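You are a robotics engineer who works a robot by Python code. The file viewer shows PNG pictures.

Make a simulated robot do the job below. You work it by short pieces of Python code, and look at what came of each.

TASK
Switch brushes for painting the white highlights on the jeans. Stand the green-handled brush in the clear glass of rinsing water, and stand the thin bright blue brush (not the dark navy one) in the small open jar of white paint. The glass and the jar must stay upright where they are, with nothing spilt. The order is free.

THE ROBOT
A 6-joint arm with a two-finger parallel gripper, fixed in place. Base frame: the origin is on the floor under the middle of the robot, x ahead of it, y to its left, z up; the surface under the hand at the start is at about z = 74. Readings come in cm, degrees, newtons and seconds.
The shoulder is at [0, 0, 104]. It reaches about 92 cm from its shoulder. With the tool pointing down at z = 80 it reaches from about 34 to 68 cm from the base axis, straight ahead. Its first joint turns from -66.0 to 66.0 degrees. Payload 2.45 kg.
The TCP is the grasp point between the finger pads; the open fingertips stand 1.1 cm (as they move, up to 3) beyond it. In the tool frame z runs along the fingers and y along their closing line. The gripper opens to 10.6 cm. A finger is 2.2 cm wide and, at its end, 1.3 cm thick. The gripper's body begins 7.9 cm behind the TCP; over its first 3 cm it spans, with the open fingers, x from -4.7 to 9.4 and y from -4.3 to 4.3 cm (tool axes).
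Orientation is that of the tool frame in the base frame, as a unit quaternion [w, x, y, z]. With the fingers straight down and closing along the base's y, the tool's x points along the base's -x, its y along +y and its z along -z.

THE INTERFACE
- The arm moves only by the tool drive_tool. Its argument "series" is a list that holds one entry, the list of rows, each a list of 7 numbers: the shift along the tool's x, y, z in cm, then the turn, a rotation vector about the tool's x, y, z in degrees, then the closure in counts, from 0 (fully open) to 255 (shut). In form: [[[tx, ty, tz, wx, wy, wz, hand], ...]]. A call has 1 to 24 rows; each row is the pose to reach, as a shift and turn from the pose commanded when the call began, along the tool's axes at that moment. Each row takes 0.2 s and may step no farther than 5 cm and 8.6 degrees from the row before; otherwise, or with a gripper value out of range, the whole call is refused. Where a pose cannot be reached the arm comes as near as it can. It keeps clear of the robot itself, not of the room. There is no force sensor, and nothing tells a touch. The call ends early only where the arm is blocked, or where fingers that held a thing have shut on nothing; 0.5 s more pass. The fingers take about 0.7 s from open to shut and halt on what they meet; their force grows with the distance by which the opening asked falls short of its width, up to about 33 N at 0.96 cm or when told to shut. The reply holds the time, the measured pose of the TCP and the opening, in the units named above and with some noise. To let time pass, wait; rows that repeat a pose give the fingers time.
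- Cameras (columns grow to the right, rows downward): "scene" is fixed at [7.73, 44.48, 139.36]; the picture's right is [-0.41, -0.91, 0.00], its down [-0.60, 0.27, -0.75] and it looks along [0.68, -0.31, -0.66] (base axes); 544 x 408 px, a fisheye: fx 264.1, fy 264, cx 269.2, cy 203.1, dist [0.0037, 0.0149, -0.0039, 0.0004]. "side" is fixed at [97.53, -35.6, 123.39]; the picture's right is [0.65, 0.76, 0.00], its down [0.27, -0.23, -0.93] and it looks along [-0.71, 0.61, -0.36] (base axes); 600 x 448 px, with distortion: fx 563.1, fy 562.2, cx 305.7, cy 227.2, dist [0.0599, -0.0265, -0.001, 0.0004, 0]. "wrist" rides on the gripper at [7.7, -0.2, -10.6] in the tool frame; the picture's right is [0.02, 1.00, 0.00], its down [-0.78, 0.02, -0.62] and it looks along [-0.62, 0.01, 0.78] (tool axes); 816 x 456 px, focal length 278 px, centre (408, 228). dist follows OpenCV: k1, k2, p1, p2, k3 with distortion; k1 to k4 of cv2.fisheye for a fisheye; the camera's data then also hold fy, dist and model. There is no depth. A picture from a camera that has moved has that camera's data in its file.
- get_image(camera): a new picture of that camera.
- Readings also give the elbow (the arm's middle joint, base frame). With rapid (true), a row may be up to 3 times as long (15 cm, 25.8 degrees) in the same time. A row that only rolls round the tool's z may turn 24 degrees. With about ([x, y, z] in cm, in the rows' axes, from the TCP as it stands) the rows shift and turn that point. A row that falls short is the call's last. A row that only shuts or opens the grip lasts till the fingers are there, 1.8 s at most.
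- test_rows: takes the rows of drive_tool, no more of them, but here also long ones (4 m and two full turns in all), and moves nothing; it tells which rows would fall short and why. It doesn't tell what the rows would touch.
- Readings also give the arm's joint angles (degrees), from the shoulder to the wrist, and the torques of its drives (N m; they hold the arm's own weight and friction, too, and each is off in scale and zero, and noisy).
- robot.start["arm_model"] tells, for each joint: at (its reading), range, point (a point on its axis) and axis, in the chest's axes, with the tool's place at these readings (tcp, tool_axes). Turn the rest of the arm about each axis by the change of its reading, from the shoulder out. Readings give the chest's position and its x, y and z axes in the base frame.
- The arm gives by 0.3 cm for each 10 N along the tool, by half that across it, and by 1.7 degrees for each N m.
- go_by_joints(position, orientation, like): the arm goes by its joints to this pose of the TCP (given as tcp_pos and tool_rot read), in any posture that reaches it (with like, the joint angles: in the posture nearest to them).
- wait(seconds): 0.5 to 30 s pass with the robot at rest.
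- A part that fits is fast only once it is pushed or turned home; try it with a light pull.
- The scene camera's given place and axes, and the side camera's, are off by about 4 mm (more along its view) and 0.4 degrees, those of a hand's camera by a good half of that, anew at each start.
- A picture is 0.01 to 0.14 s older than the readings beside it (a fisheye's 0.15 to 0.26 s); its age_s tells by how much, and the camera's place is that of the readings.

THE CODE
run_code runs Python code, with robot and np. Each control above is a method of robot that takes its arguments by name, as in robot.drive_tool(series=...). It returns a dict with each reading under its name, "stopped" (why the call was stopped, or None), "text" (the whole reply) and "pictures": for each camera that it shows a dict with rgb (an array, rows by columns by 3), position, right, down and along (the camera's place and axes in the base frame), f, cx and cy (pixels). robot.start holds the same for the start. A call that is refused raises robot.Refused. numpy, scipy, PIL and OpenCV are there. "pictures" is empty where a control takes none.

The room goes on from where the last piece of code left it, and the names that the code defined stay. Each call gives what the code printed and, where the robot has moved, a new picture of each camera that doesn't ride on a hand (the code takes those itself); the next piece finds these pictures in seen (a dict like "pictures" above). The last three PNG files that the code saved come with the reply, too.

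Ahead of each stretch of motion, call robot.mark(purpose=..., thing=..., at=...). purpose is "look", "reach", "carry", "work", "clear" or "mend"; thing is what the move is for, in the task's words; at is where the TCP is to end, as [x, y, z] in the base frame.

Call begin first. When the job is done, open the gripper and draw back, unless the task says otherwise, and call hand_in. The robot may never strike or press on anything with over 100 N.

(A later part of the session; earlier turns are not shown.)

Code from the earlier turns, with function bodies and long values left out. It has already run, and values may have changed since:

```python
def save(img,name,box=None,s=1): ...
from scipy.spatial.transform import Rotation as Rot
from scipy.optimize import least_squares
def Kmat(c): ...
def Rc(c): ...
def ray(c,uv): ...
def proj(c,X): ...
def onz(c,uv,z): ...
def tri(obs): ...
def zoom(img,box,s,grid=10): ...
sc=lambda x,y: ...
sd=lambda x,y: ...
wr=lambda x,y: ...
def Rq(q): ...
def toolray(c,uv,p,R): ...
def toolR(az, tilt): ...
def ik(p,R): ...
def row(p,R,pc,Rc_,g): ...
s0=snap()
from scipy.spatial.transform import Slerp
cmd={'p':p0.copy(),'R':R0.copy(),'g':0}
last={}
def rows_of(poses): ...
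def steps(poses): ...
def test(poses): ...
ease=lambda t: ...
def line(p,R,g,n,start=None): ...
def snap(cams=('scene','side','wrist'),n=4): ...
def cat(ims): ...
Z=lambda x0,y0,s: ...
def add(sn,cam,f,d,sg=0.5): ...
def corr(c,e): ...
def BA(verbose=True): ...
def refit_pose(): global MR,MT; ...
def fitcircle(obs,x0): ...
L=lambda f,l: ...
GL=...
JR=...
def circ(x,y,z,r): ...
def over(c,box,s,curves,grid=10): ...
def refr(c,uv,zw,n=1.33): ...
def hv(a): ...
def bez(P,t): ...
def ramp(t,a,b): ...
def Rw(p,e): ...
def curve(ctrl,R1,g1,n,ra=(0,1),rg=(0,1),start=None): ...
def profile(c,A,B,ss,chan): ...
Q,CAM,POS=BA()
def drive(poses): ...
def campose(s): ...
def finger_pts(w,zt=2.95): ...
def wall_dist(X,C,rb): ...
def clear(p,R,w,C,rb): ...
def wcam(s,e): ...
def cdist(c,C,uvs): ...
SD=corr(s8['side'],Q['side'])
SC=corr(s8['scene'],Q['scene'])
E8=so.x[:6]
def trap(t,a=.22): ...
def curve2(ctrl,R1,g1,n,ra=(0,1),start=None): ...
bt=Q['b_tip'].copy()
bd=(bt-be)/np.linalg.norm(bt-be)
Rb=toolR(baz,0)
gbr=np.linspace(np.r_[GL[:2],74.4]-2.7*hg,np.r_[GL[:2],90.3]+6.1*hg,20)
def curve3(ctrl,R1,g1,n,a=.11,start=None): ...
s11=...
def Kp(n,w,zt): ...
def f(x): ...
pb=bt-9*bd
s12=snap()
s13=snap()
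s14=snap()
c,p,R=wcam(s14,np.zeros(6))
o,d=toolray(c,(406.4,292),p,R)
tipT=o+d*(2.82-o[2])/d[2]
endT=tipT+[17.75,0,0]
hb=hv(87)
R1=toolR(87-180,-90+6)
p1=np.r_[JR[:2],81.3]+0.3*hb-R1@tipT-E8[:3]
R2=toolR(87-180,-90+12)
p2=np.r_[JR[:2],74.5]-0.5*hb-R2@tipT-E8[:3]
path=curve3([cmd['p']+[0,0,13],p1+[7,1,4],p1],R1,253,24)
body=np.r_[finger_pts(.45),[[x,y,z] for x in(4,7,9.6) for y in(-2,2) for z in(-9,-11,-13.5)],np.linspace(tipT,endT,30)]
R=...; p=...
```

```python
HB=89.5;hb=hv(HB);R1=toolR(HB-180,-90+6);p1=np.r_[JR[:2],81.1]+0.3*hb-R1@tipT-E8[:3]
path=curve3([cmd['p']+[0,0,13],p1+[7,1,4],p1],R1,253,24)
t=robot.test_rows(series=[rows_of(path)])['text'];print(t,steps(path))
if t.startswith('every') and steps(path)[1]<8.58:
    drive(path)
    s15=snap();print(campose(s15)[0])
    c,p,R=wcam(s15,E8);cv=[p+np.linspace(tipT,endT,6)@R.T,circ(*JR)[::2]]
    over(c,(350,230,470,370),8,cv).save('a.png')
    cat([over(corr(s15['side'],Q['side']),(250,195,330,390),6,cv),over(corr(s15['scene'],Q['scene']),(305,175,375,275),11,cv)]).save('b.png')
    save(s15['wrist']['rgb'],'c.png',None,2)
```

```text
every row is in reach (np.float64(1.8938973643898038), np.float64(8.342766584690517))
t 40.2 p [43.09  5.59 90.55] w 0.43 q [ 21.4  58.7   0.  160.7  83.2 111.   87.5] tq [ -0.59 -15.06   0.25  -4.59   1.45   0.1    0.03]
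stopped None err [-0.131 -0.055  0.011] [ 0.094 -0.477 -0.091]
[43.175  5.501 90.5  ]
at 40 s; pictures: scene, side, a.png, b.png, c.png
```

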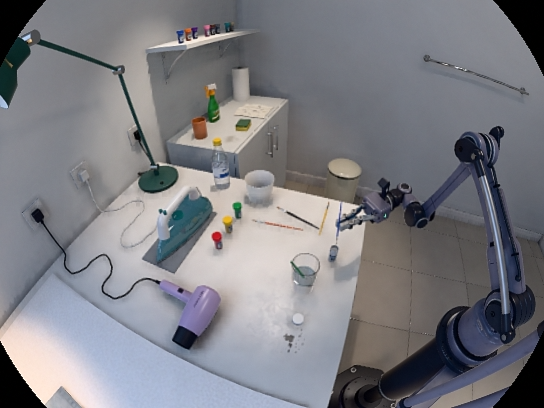

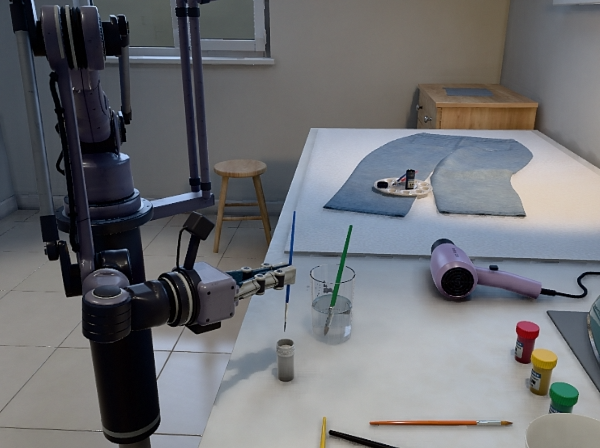

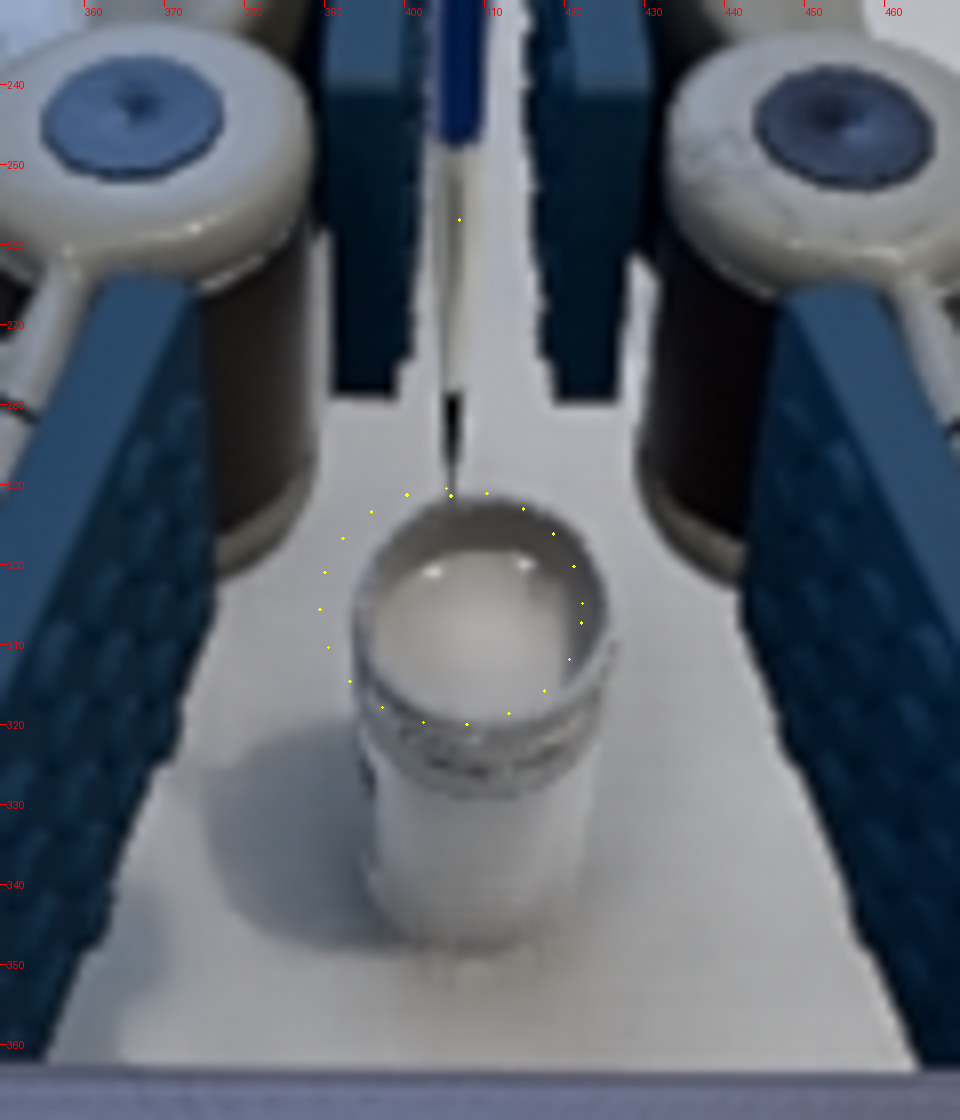

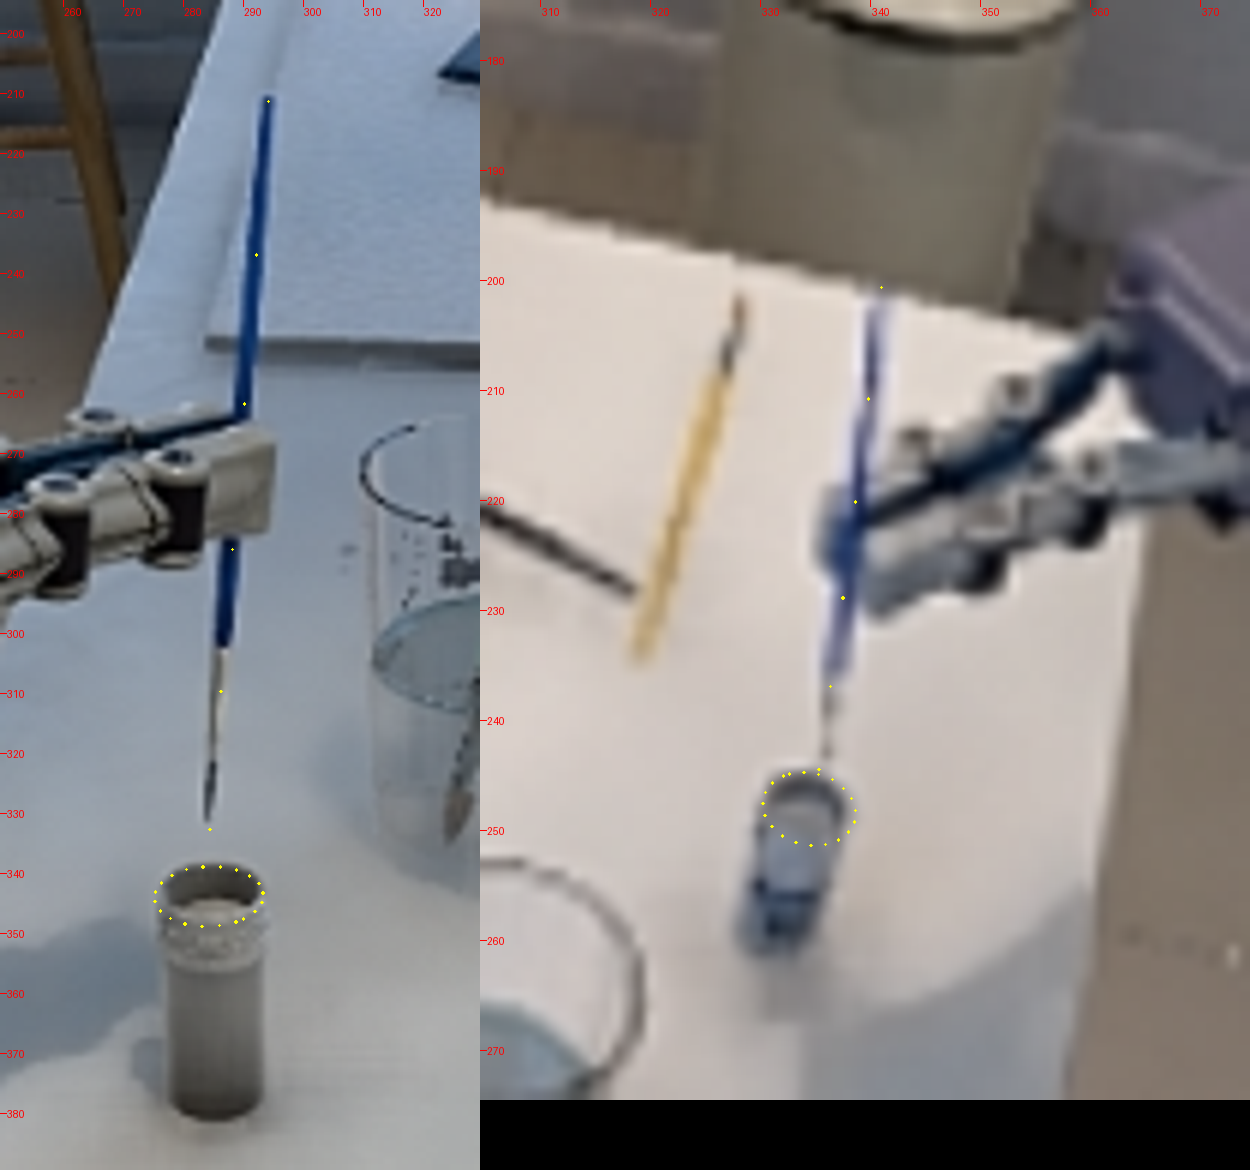

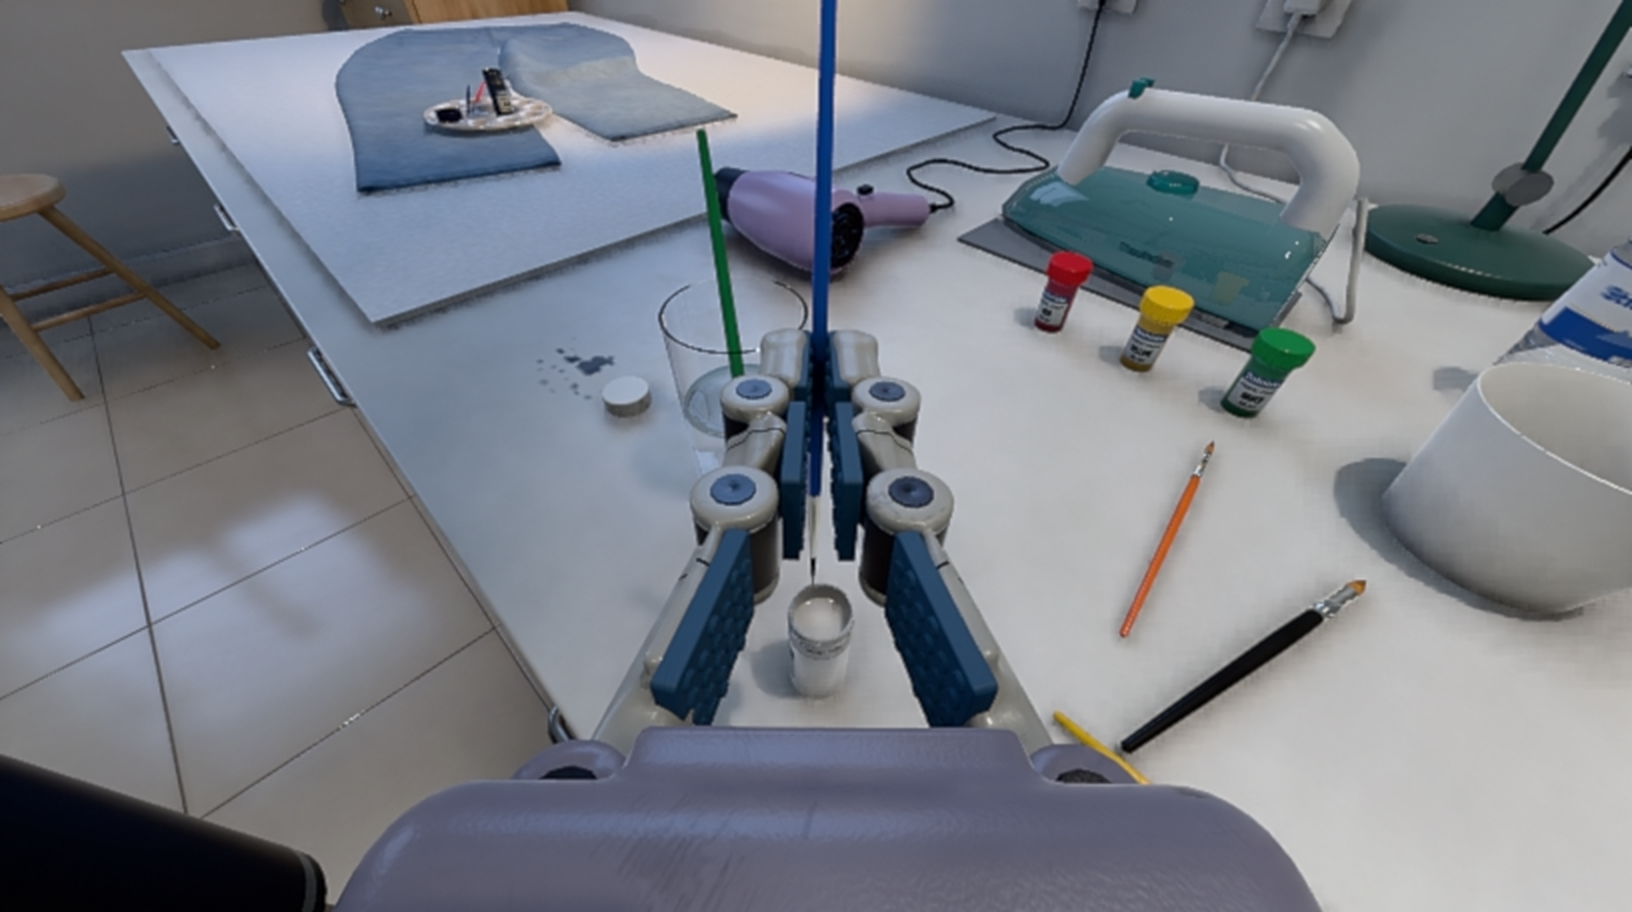

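```python
zw=Z(350,230,8);zd=Z(250,195,6);zc=Z(305-480/11,175,11)
def f(x):
    c,p,R=wcam(s15,x[:6]);a=p+R@x[6:9];b=p+R@x[9:12];J=x[12:16]
    return np.r_[cdist(c,J,L(zw,[(480,494),(609,612),(482,732),(353,612),(575,530),(390,528)])),
      cdist(SD,J,L(Z(240,255,7),[(258,619),(378,619),(318,587)])),cdist(SC,J,L(Z(285,235,12),[(592,120),(641,162),(545,160)])),
      cdist(CAM[0,'wrist'],J,L(Z(390,0,6),[(383,482),(330,544),(277,488),(333,427)])),
      proj(c,a)[0]-zw(452,497),proj(SD,a)[0]-zd(207,825),proj(SD,b)[0]-zd(268,97),proj(SC,b)[0]-zc(879,292),.5*(proj(SC,a)[0]-zc(824,768)),
      proj(c,Q['o_tip'])[0]-[606.5,220.5],proj(c,Q['o_end'])[0]-[561.5,318],proj(c,Q['y_end'])[0]-[528,357],
      np.concatenate([proj(SD,p+R@Kp(n,.4,2.88))[0]-zd(*uv) for n,uv in {(1,1,0):(179,457),(1,1,1):(59,485),(1,-1,0):(97,416)}.items()]),
      x[:3]/.4*.5,x[3:6]/.5*.5,(x[6:9]-tipT)/.3*.5,(x[9:12]-endT)/.3*.5]
so=least_squares(f,np.r_[E8,tipT,endT,JR]);print(so.x,so.fun)
x=so.x;c,pT,RT=wcam(s15,x[:6]);tipB=x[6:9];endB=x[9:12];J=x[12:16]
print('tip',pT+RT@tipB,'end',pT+RT@endB,'jar',J)
```

```text
[-0.19  -0.06  -0.122 -0.102  0.269  0.012 -9.092  0.044  2.856  8.715  0.07   2.771 43.326  7.055 79.343  1.269] [ 0.188 -0.427  0.099 -0.106  0.191  0.079 -0.566 -0.132  0.045  0.307 -0.47   0.196 -0.295  0.118  0.659  0.235  0.071  0.188  0.115 -0.369  0.122 -0.017
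  0.208  0.067 -0.189  0.555  0.264  0.116 -0.546  0.036  0.016 -0.313 -0.     0.414  0.007  0.18  -0.035 -0.067 -0.238 -0.075 -0.152 -0.102  0.269  0.012
 -0.134  0.024  0.059 -0.04   0.066 -0.082]
tip [43.008  7.236 81.019] end [43.095  9.193 98.717] jar [43.326  7.055 79.343  1.269]
at 40 s; pictures: none, as the robot has not moved
```

```python
cmd['p'],cmd['R']=pT.copy(),RT.copy()   # from here on, in the cameras' frame
tip0=pT+RT@tipB;tip2=np.r_[J[:2],74.5]-0.5*hb
R2=toolR(HB-180,-90+12.2);sl=Slerp([0,1],Rot.from_matrix([RT,R2]));n=10;path=[]
for t in np.arange(1,n+1)/n:
    R=sl(ease(t)).as_matrix();tp=tip0+(tip2-tip0)*ease(t);tp[0]=tip0[0]+(tip2[0]-tip0[0])*ramp(t,0,.35);path.append((tp-R@tipB,R,253))
print([round(wall_dist(p+np.linspace(tipB,endB,180)@R.T,np.r_[J[:3],1.08],1.0),2) for p,R,g in path])
t=robot.test_rows(series=[rows_of(path)])['text'];print(t)
if t.startswith('every'):
    robot.mark(purpose='carry',thing='thin bright blue brush',at=[float(v) for v in path[-1][0]])
    drive(path)
    s16=snap();print(campose(s16)[0])
    c,p,R=wcam(s16,x[:6]);cv=[p+np.linspace(tipB,endB,6)@R.T,circ(*J)[::2]]
    over(c,(350,190,470,330),8,cv).save('a.png')
    cat([over(corr(s16['side'],Q['side']),(250,235,330,390),7,cv),over(corr(s16['scene'],Q['scene']),(305,195,375,275),13,cv)]).save('b.png')
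```

```text
[np.float64(1.68), np.float64(1.35), np.float64(1.07), np.float64(1.01), np.float64(0.9), np.float64(0.78), np.float64(0.68), np.float64(0.59), np.float64(0.53), np.float64(0.51)]
every row is in reach
t 42.7 p [43.43  5.94 84.27] w 0.43 q [ 20.6  66.2   0.  164.9  77.5 109.5  85.5] tq [ -0.63 -16.13   0.53  -3.9    1.37   0.03  -0.04]
stopped None err [0.16  0.254 0.28 ] [-0.27   0.432 -0.196]
[43.322  5.961 84.198]
at 43 s; pictures: scene, side, a.png, b.png
```

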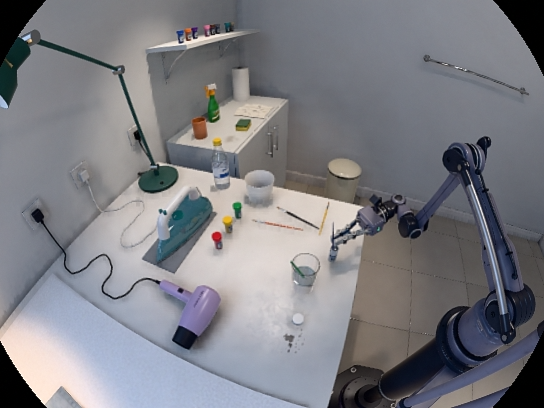

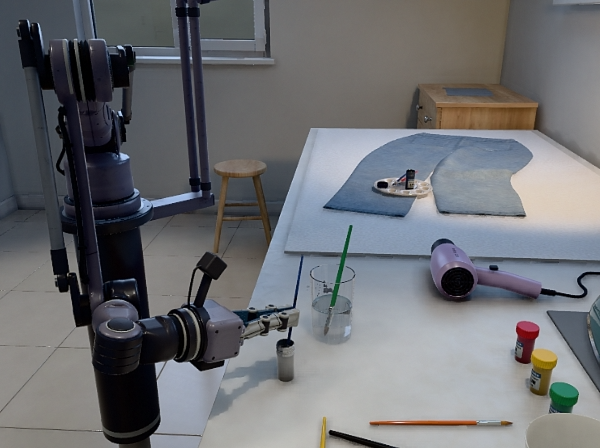

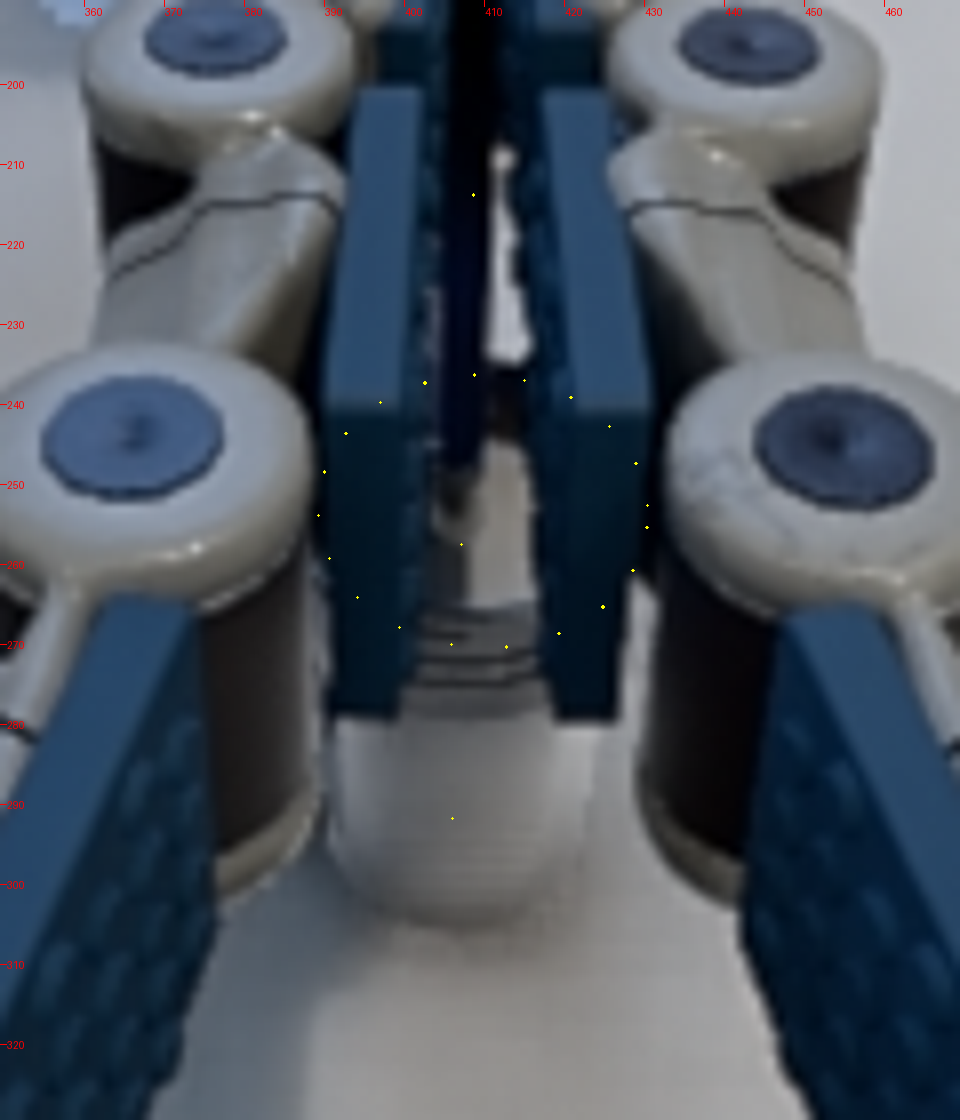

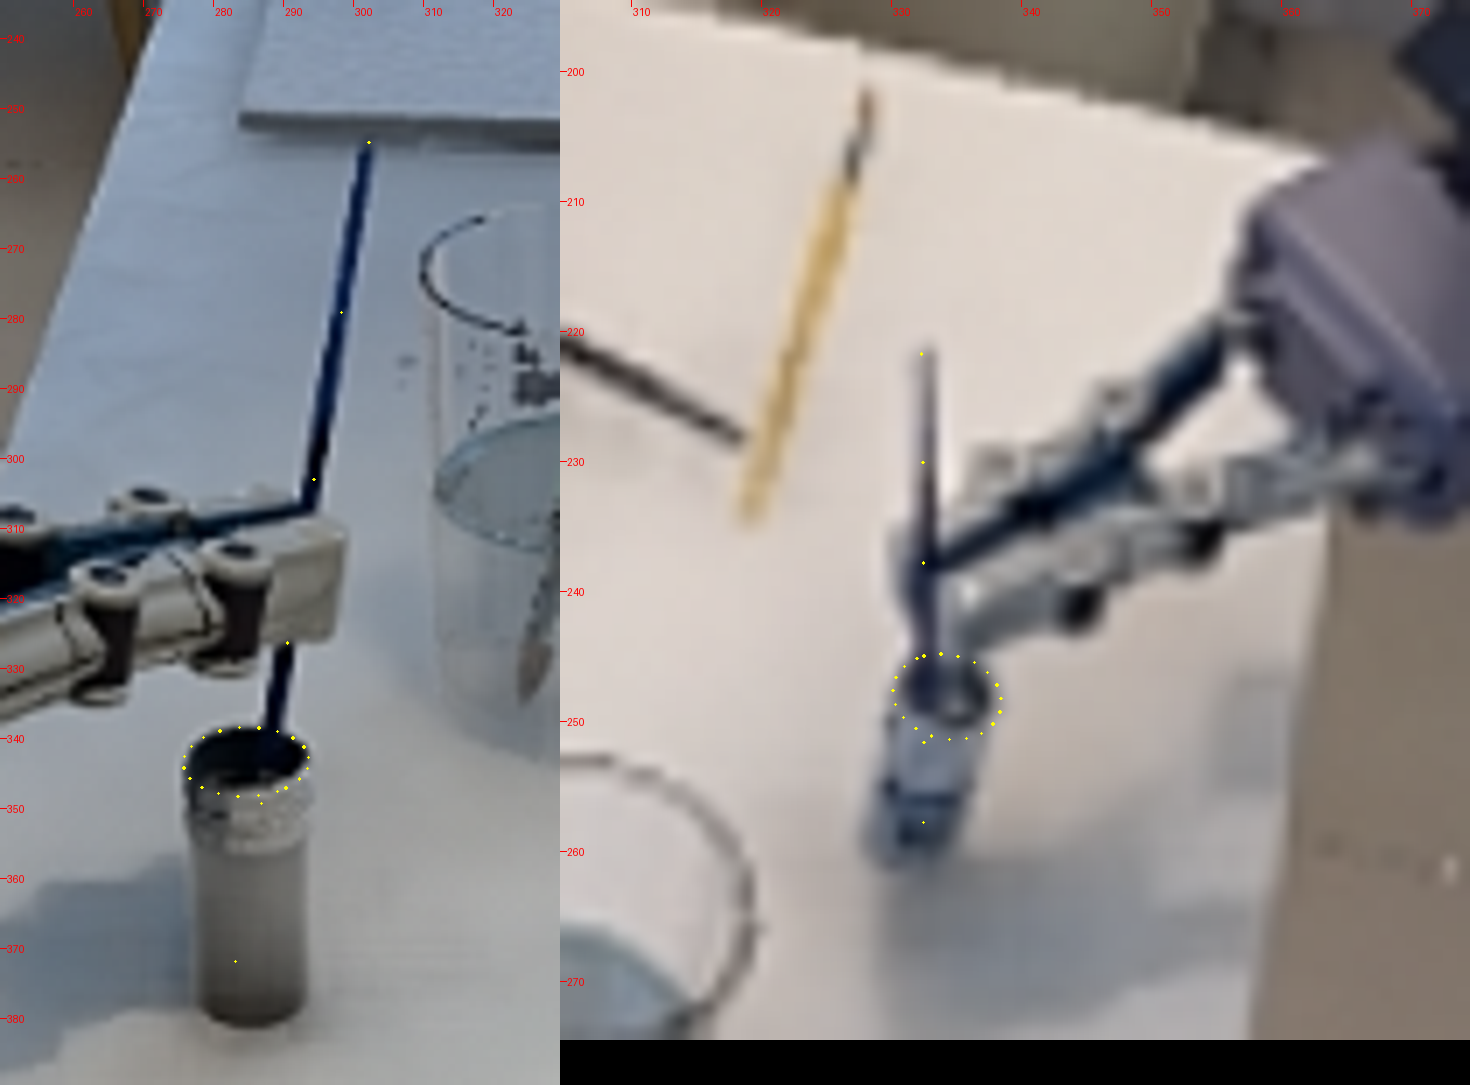

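```python
pe=cmd['p']-8*hb+[1.5,0,9]
robot.mark(purpose='clear',thing='thin bright blue brush',at=[float(v) for v in pe])
drive([(cmd['p'],cmd['R'],195)])
s17=snap()
zoom(s17['wrist']['rgb'],(300,0,520,340),4).save('a.png')
cat([over(corr(s17['side'],Q['side']),(250,235,330,390),7,cv),over(corr(s17['scene'],Q['scene']),(305,195,375,275),13,cv)]).save('b.png')
```

```text
t 43.5 p [43.43  5.95 84.28] w 2.44 q [ 20.6  66.2   0.  164.9  77.5 109.4  85.5] tq [ -0.62 -15.48   0.48  -4.17   1.37   0.14  -0.04]
stopped None err [0.16  0.264 0.29 ] [-0.27   0.432 -0.196]
at 44 s; pictures: scene, side, a.png, b.png
```

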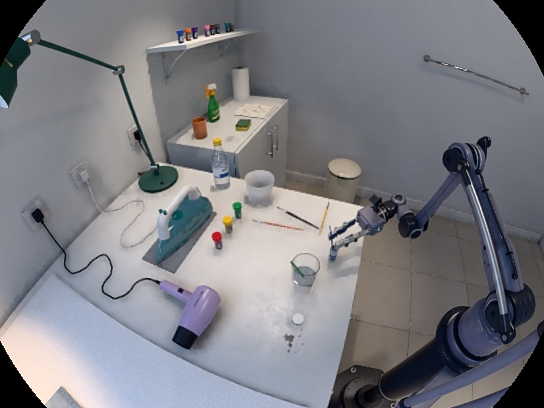

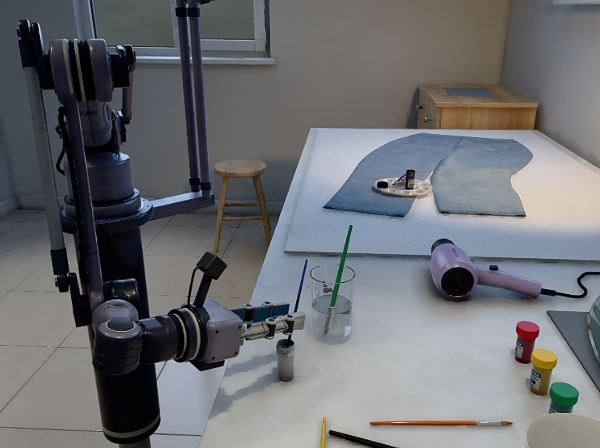

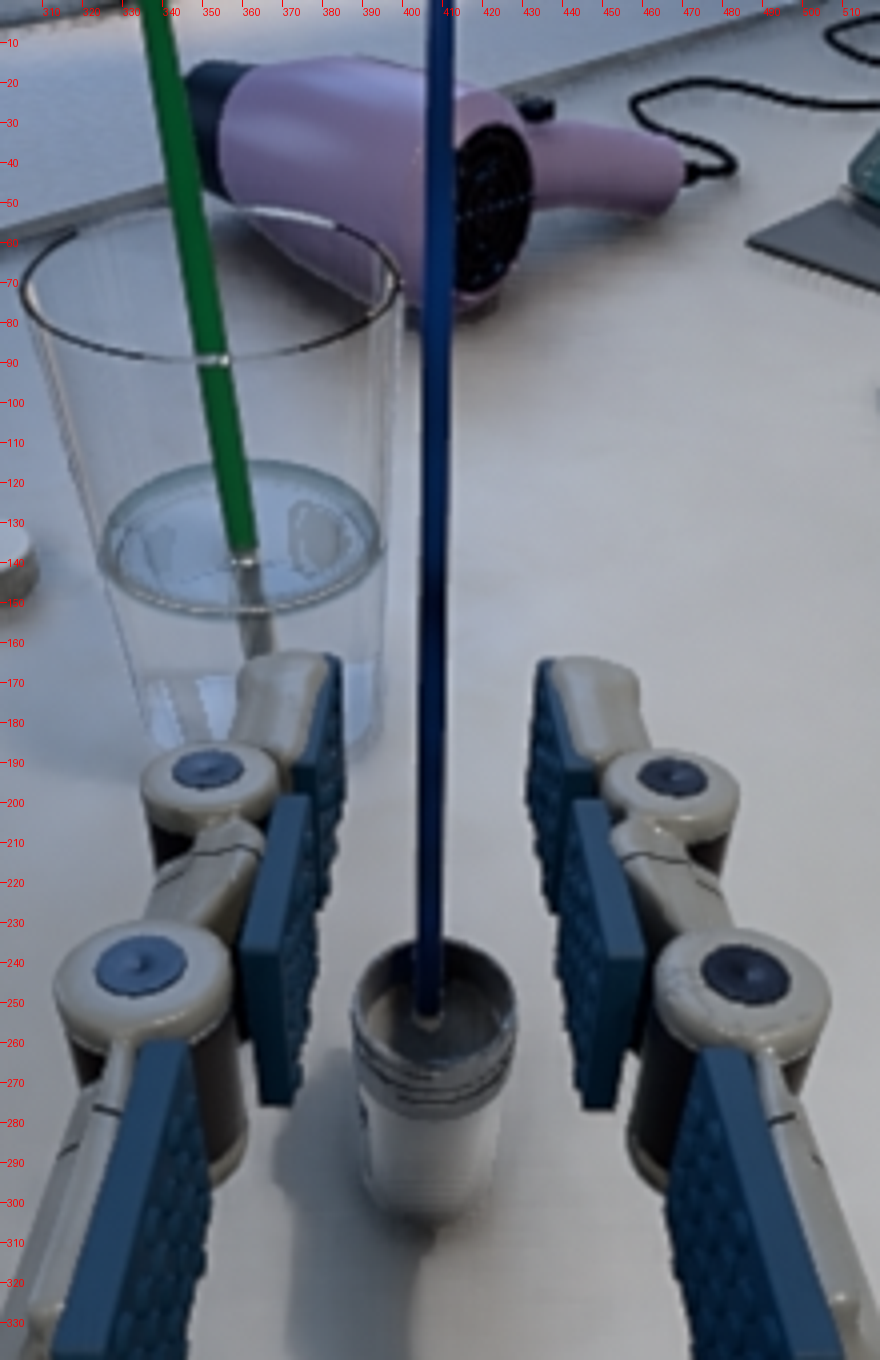

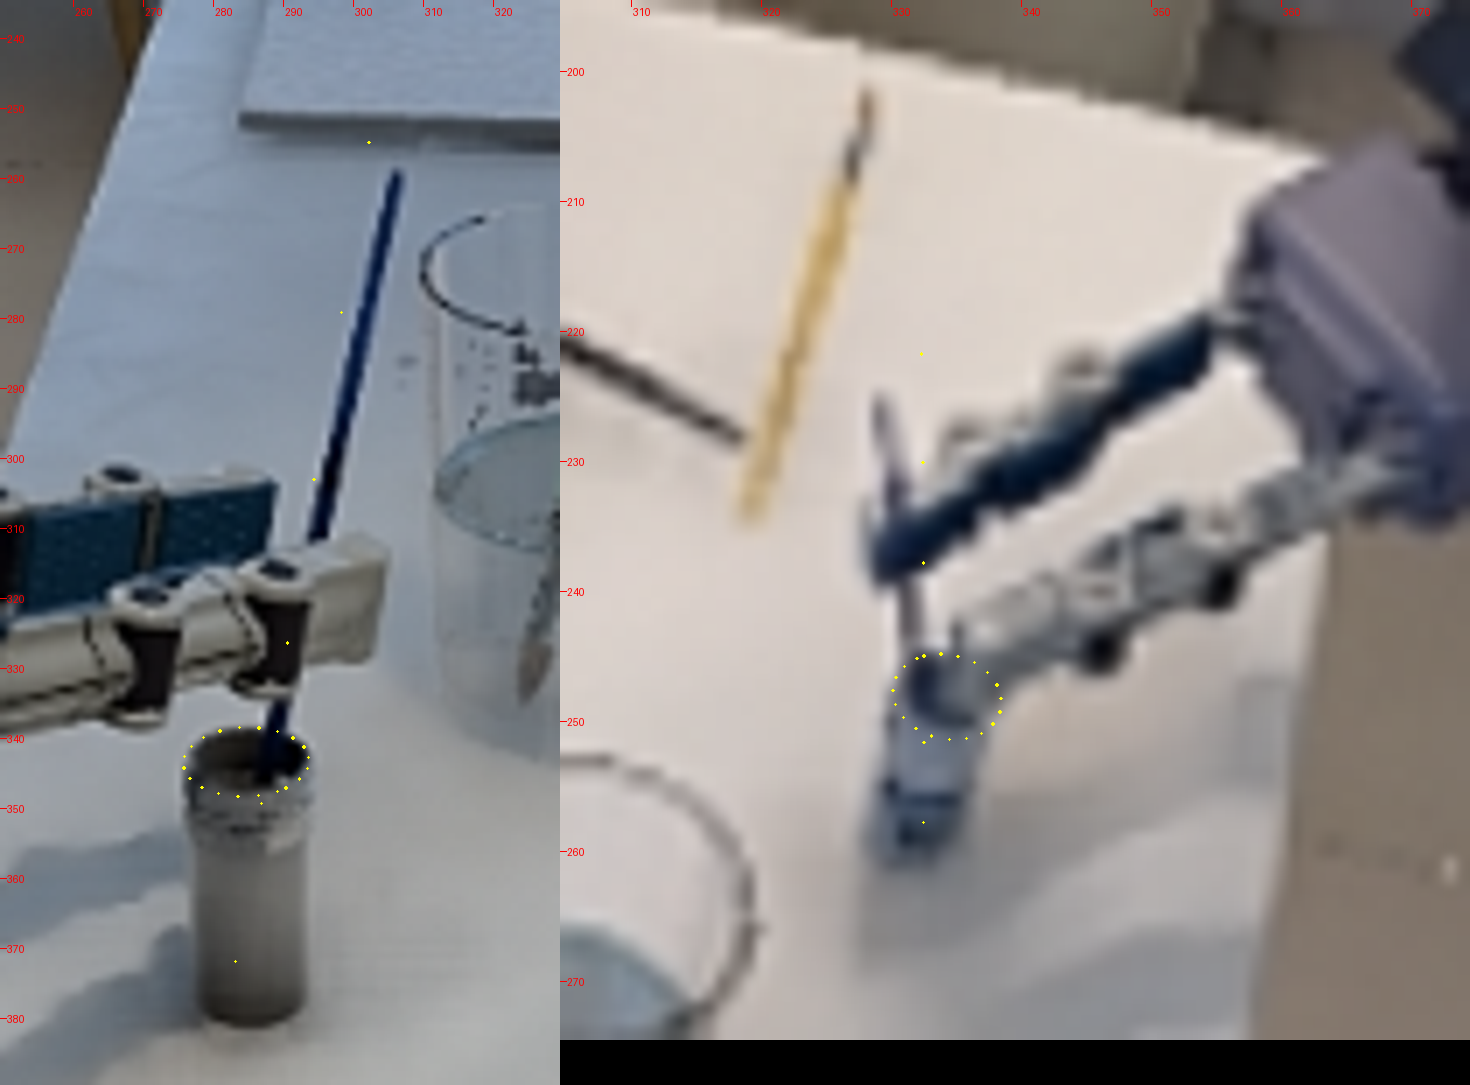

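```python
pe=cmd['p']-10*hb+[0,0,11];Re=toolR(78-180,-90+18)
path=curve([cmd['p']-5*hb+[0,0,2.5],pe],Re,0,8,(0.1,1),(0,.8))
t=robot.test_rows(series=[rows_of(path)])['text'];print(t,steps(path))
if t.startswith('every'):
    robot.mark(purpose='clear',thing='thin bright blue brush',at=[float(v) for v in pe])
    drive(path)
    s18=snap()
    cat([zoom(s['side']['rgb'],(235,215,385,400),5) for s in (s0,s18)]).save('a.png')
    save(s18['wrist']['rgb'],'b.png',None,2)
    cat([zoom(s['scene']['rgb'],(200,160,370,360),4,20) for s in (s0,s18)]).save('c.png')
```

```text
every row is in reach (np.float64(2.882175211162368), np.float64(2.4238164500091908))
t 49.5 p [43.26 -4.18 95.23] w 10.47 q [ 33.1  43.2   0.  148.8  71.3 110.   83.3] tq [ -0.51 -13.87   0.18  -5.89   1.2    0.21  -0.05]
stopped None err [0.078 0.134 0.24 ] [-0.09   0.658 -0.074]
at 50 s; pictures: scene, side, a.png, b.png, c.png
```

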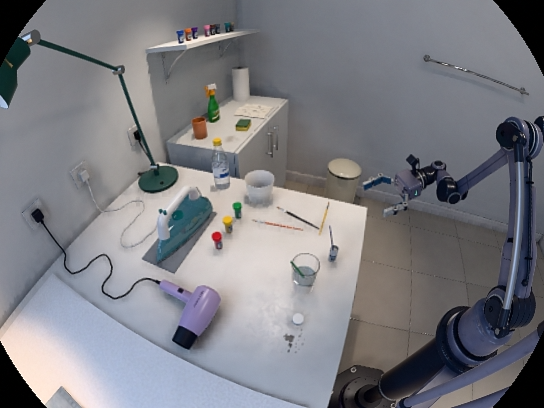

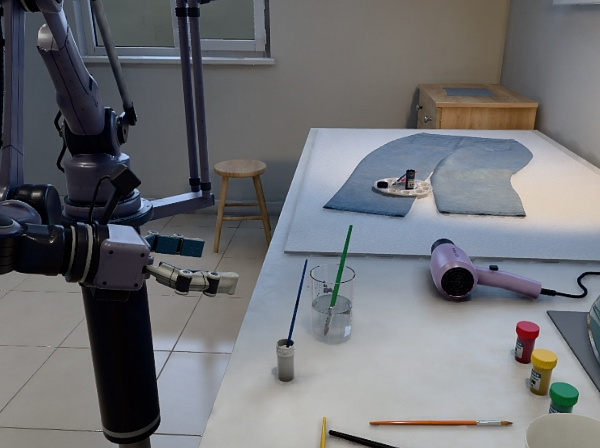

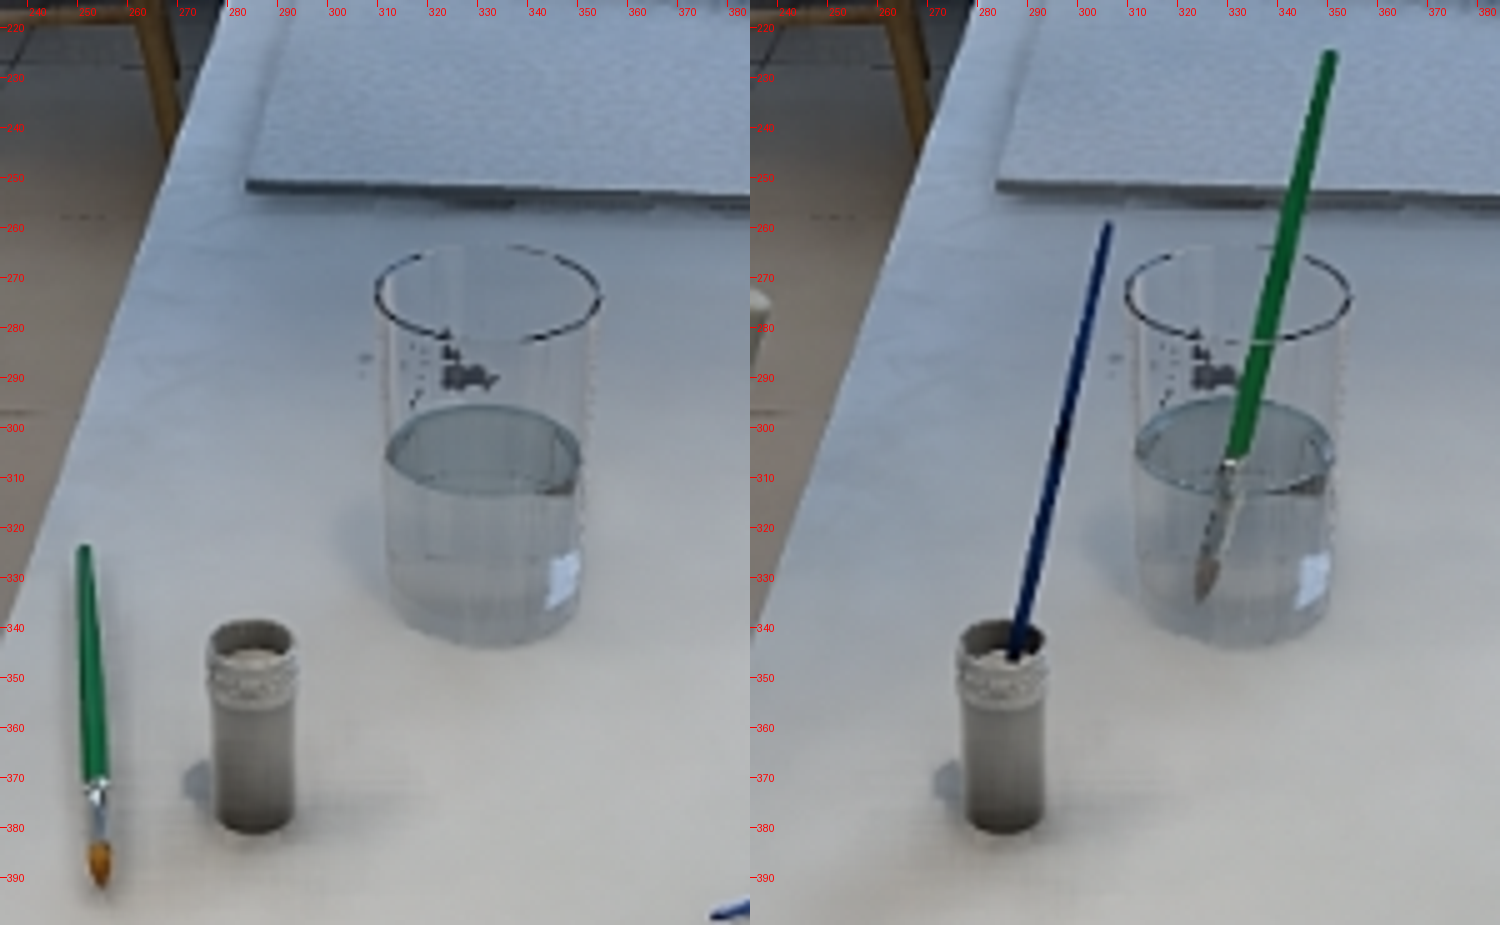

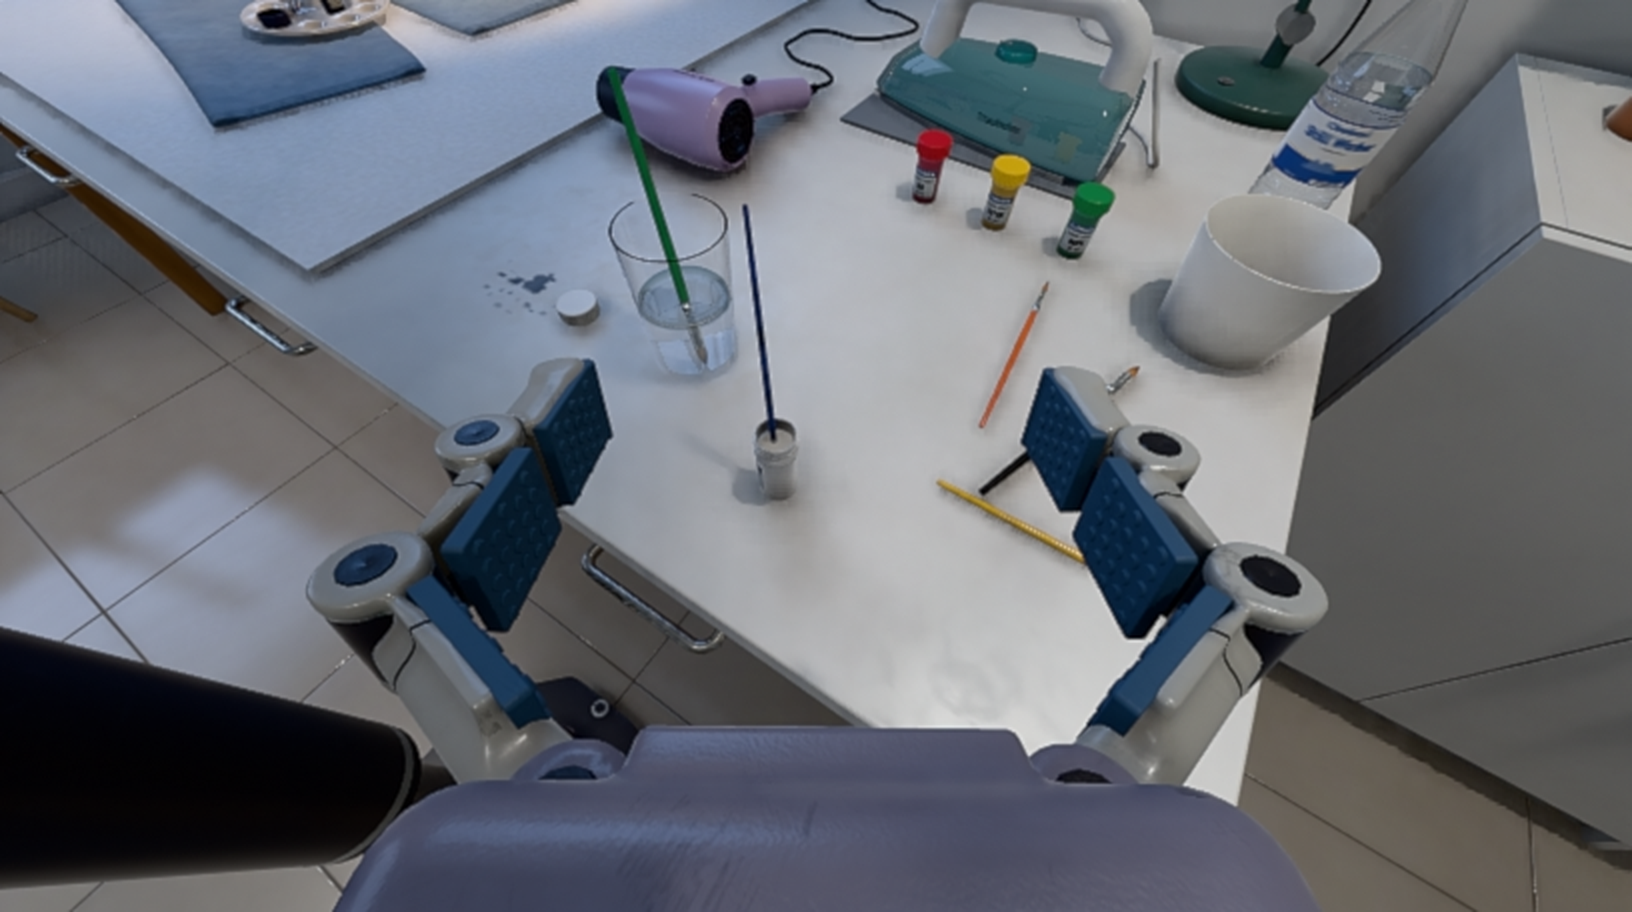

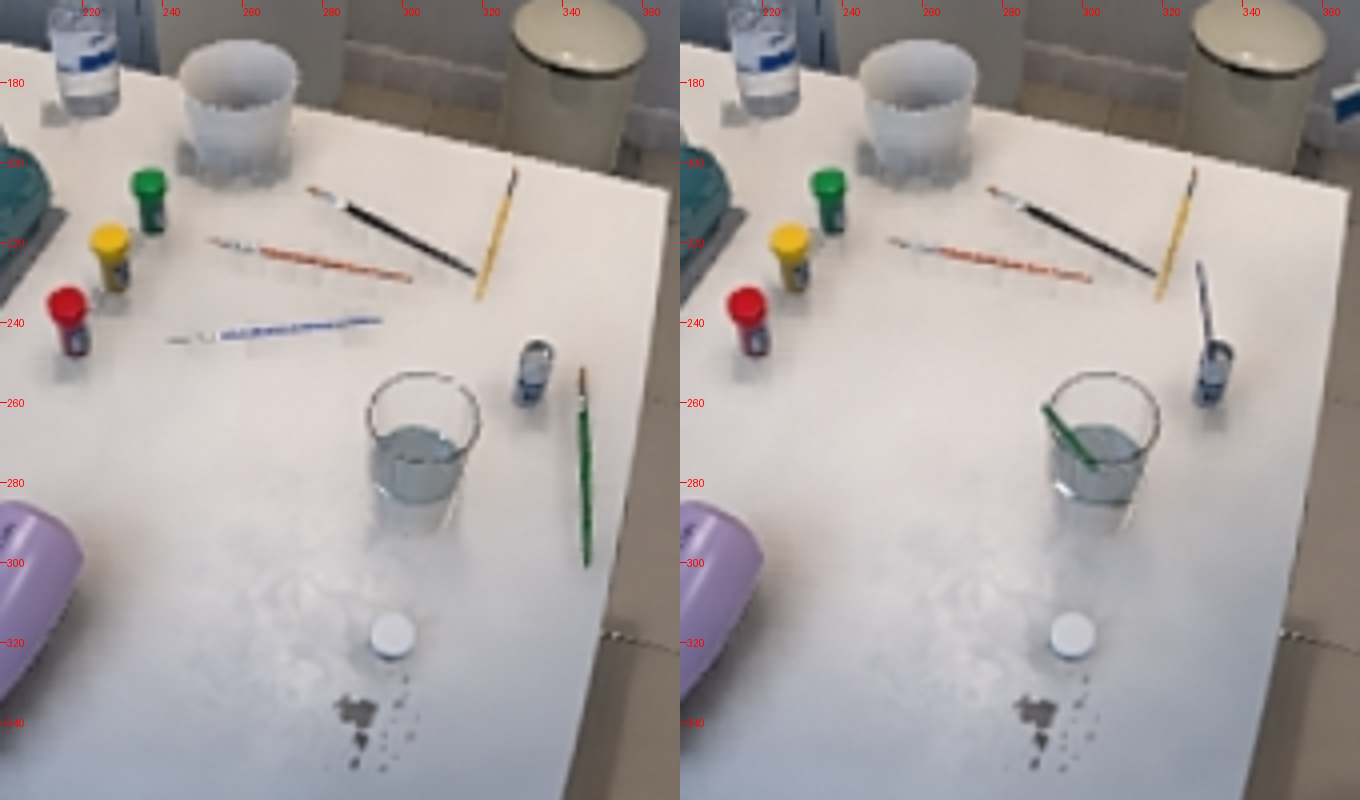

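Request:
hand_in()

```text
Handed in.
```

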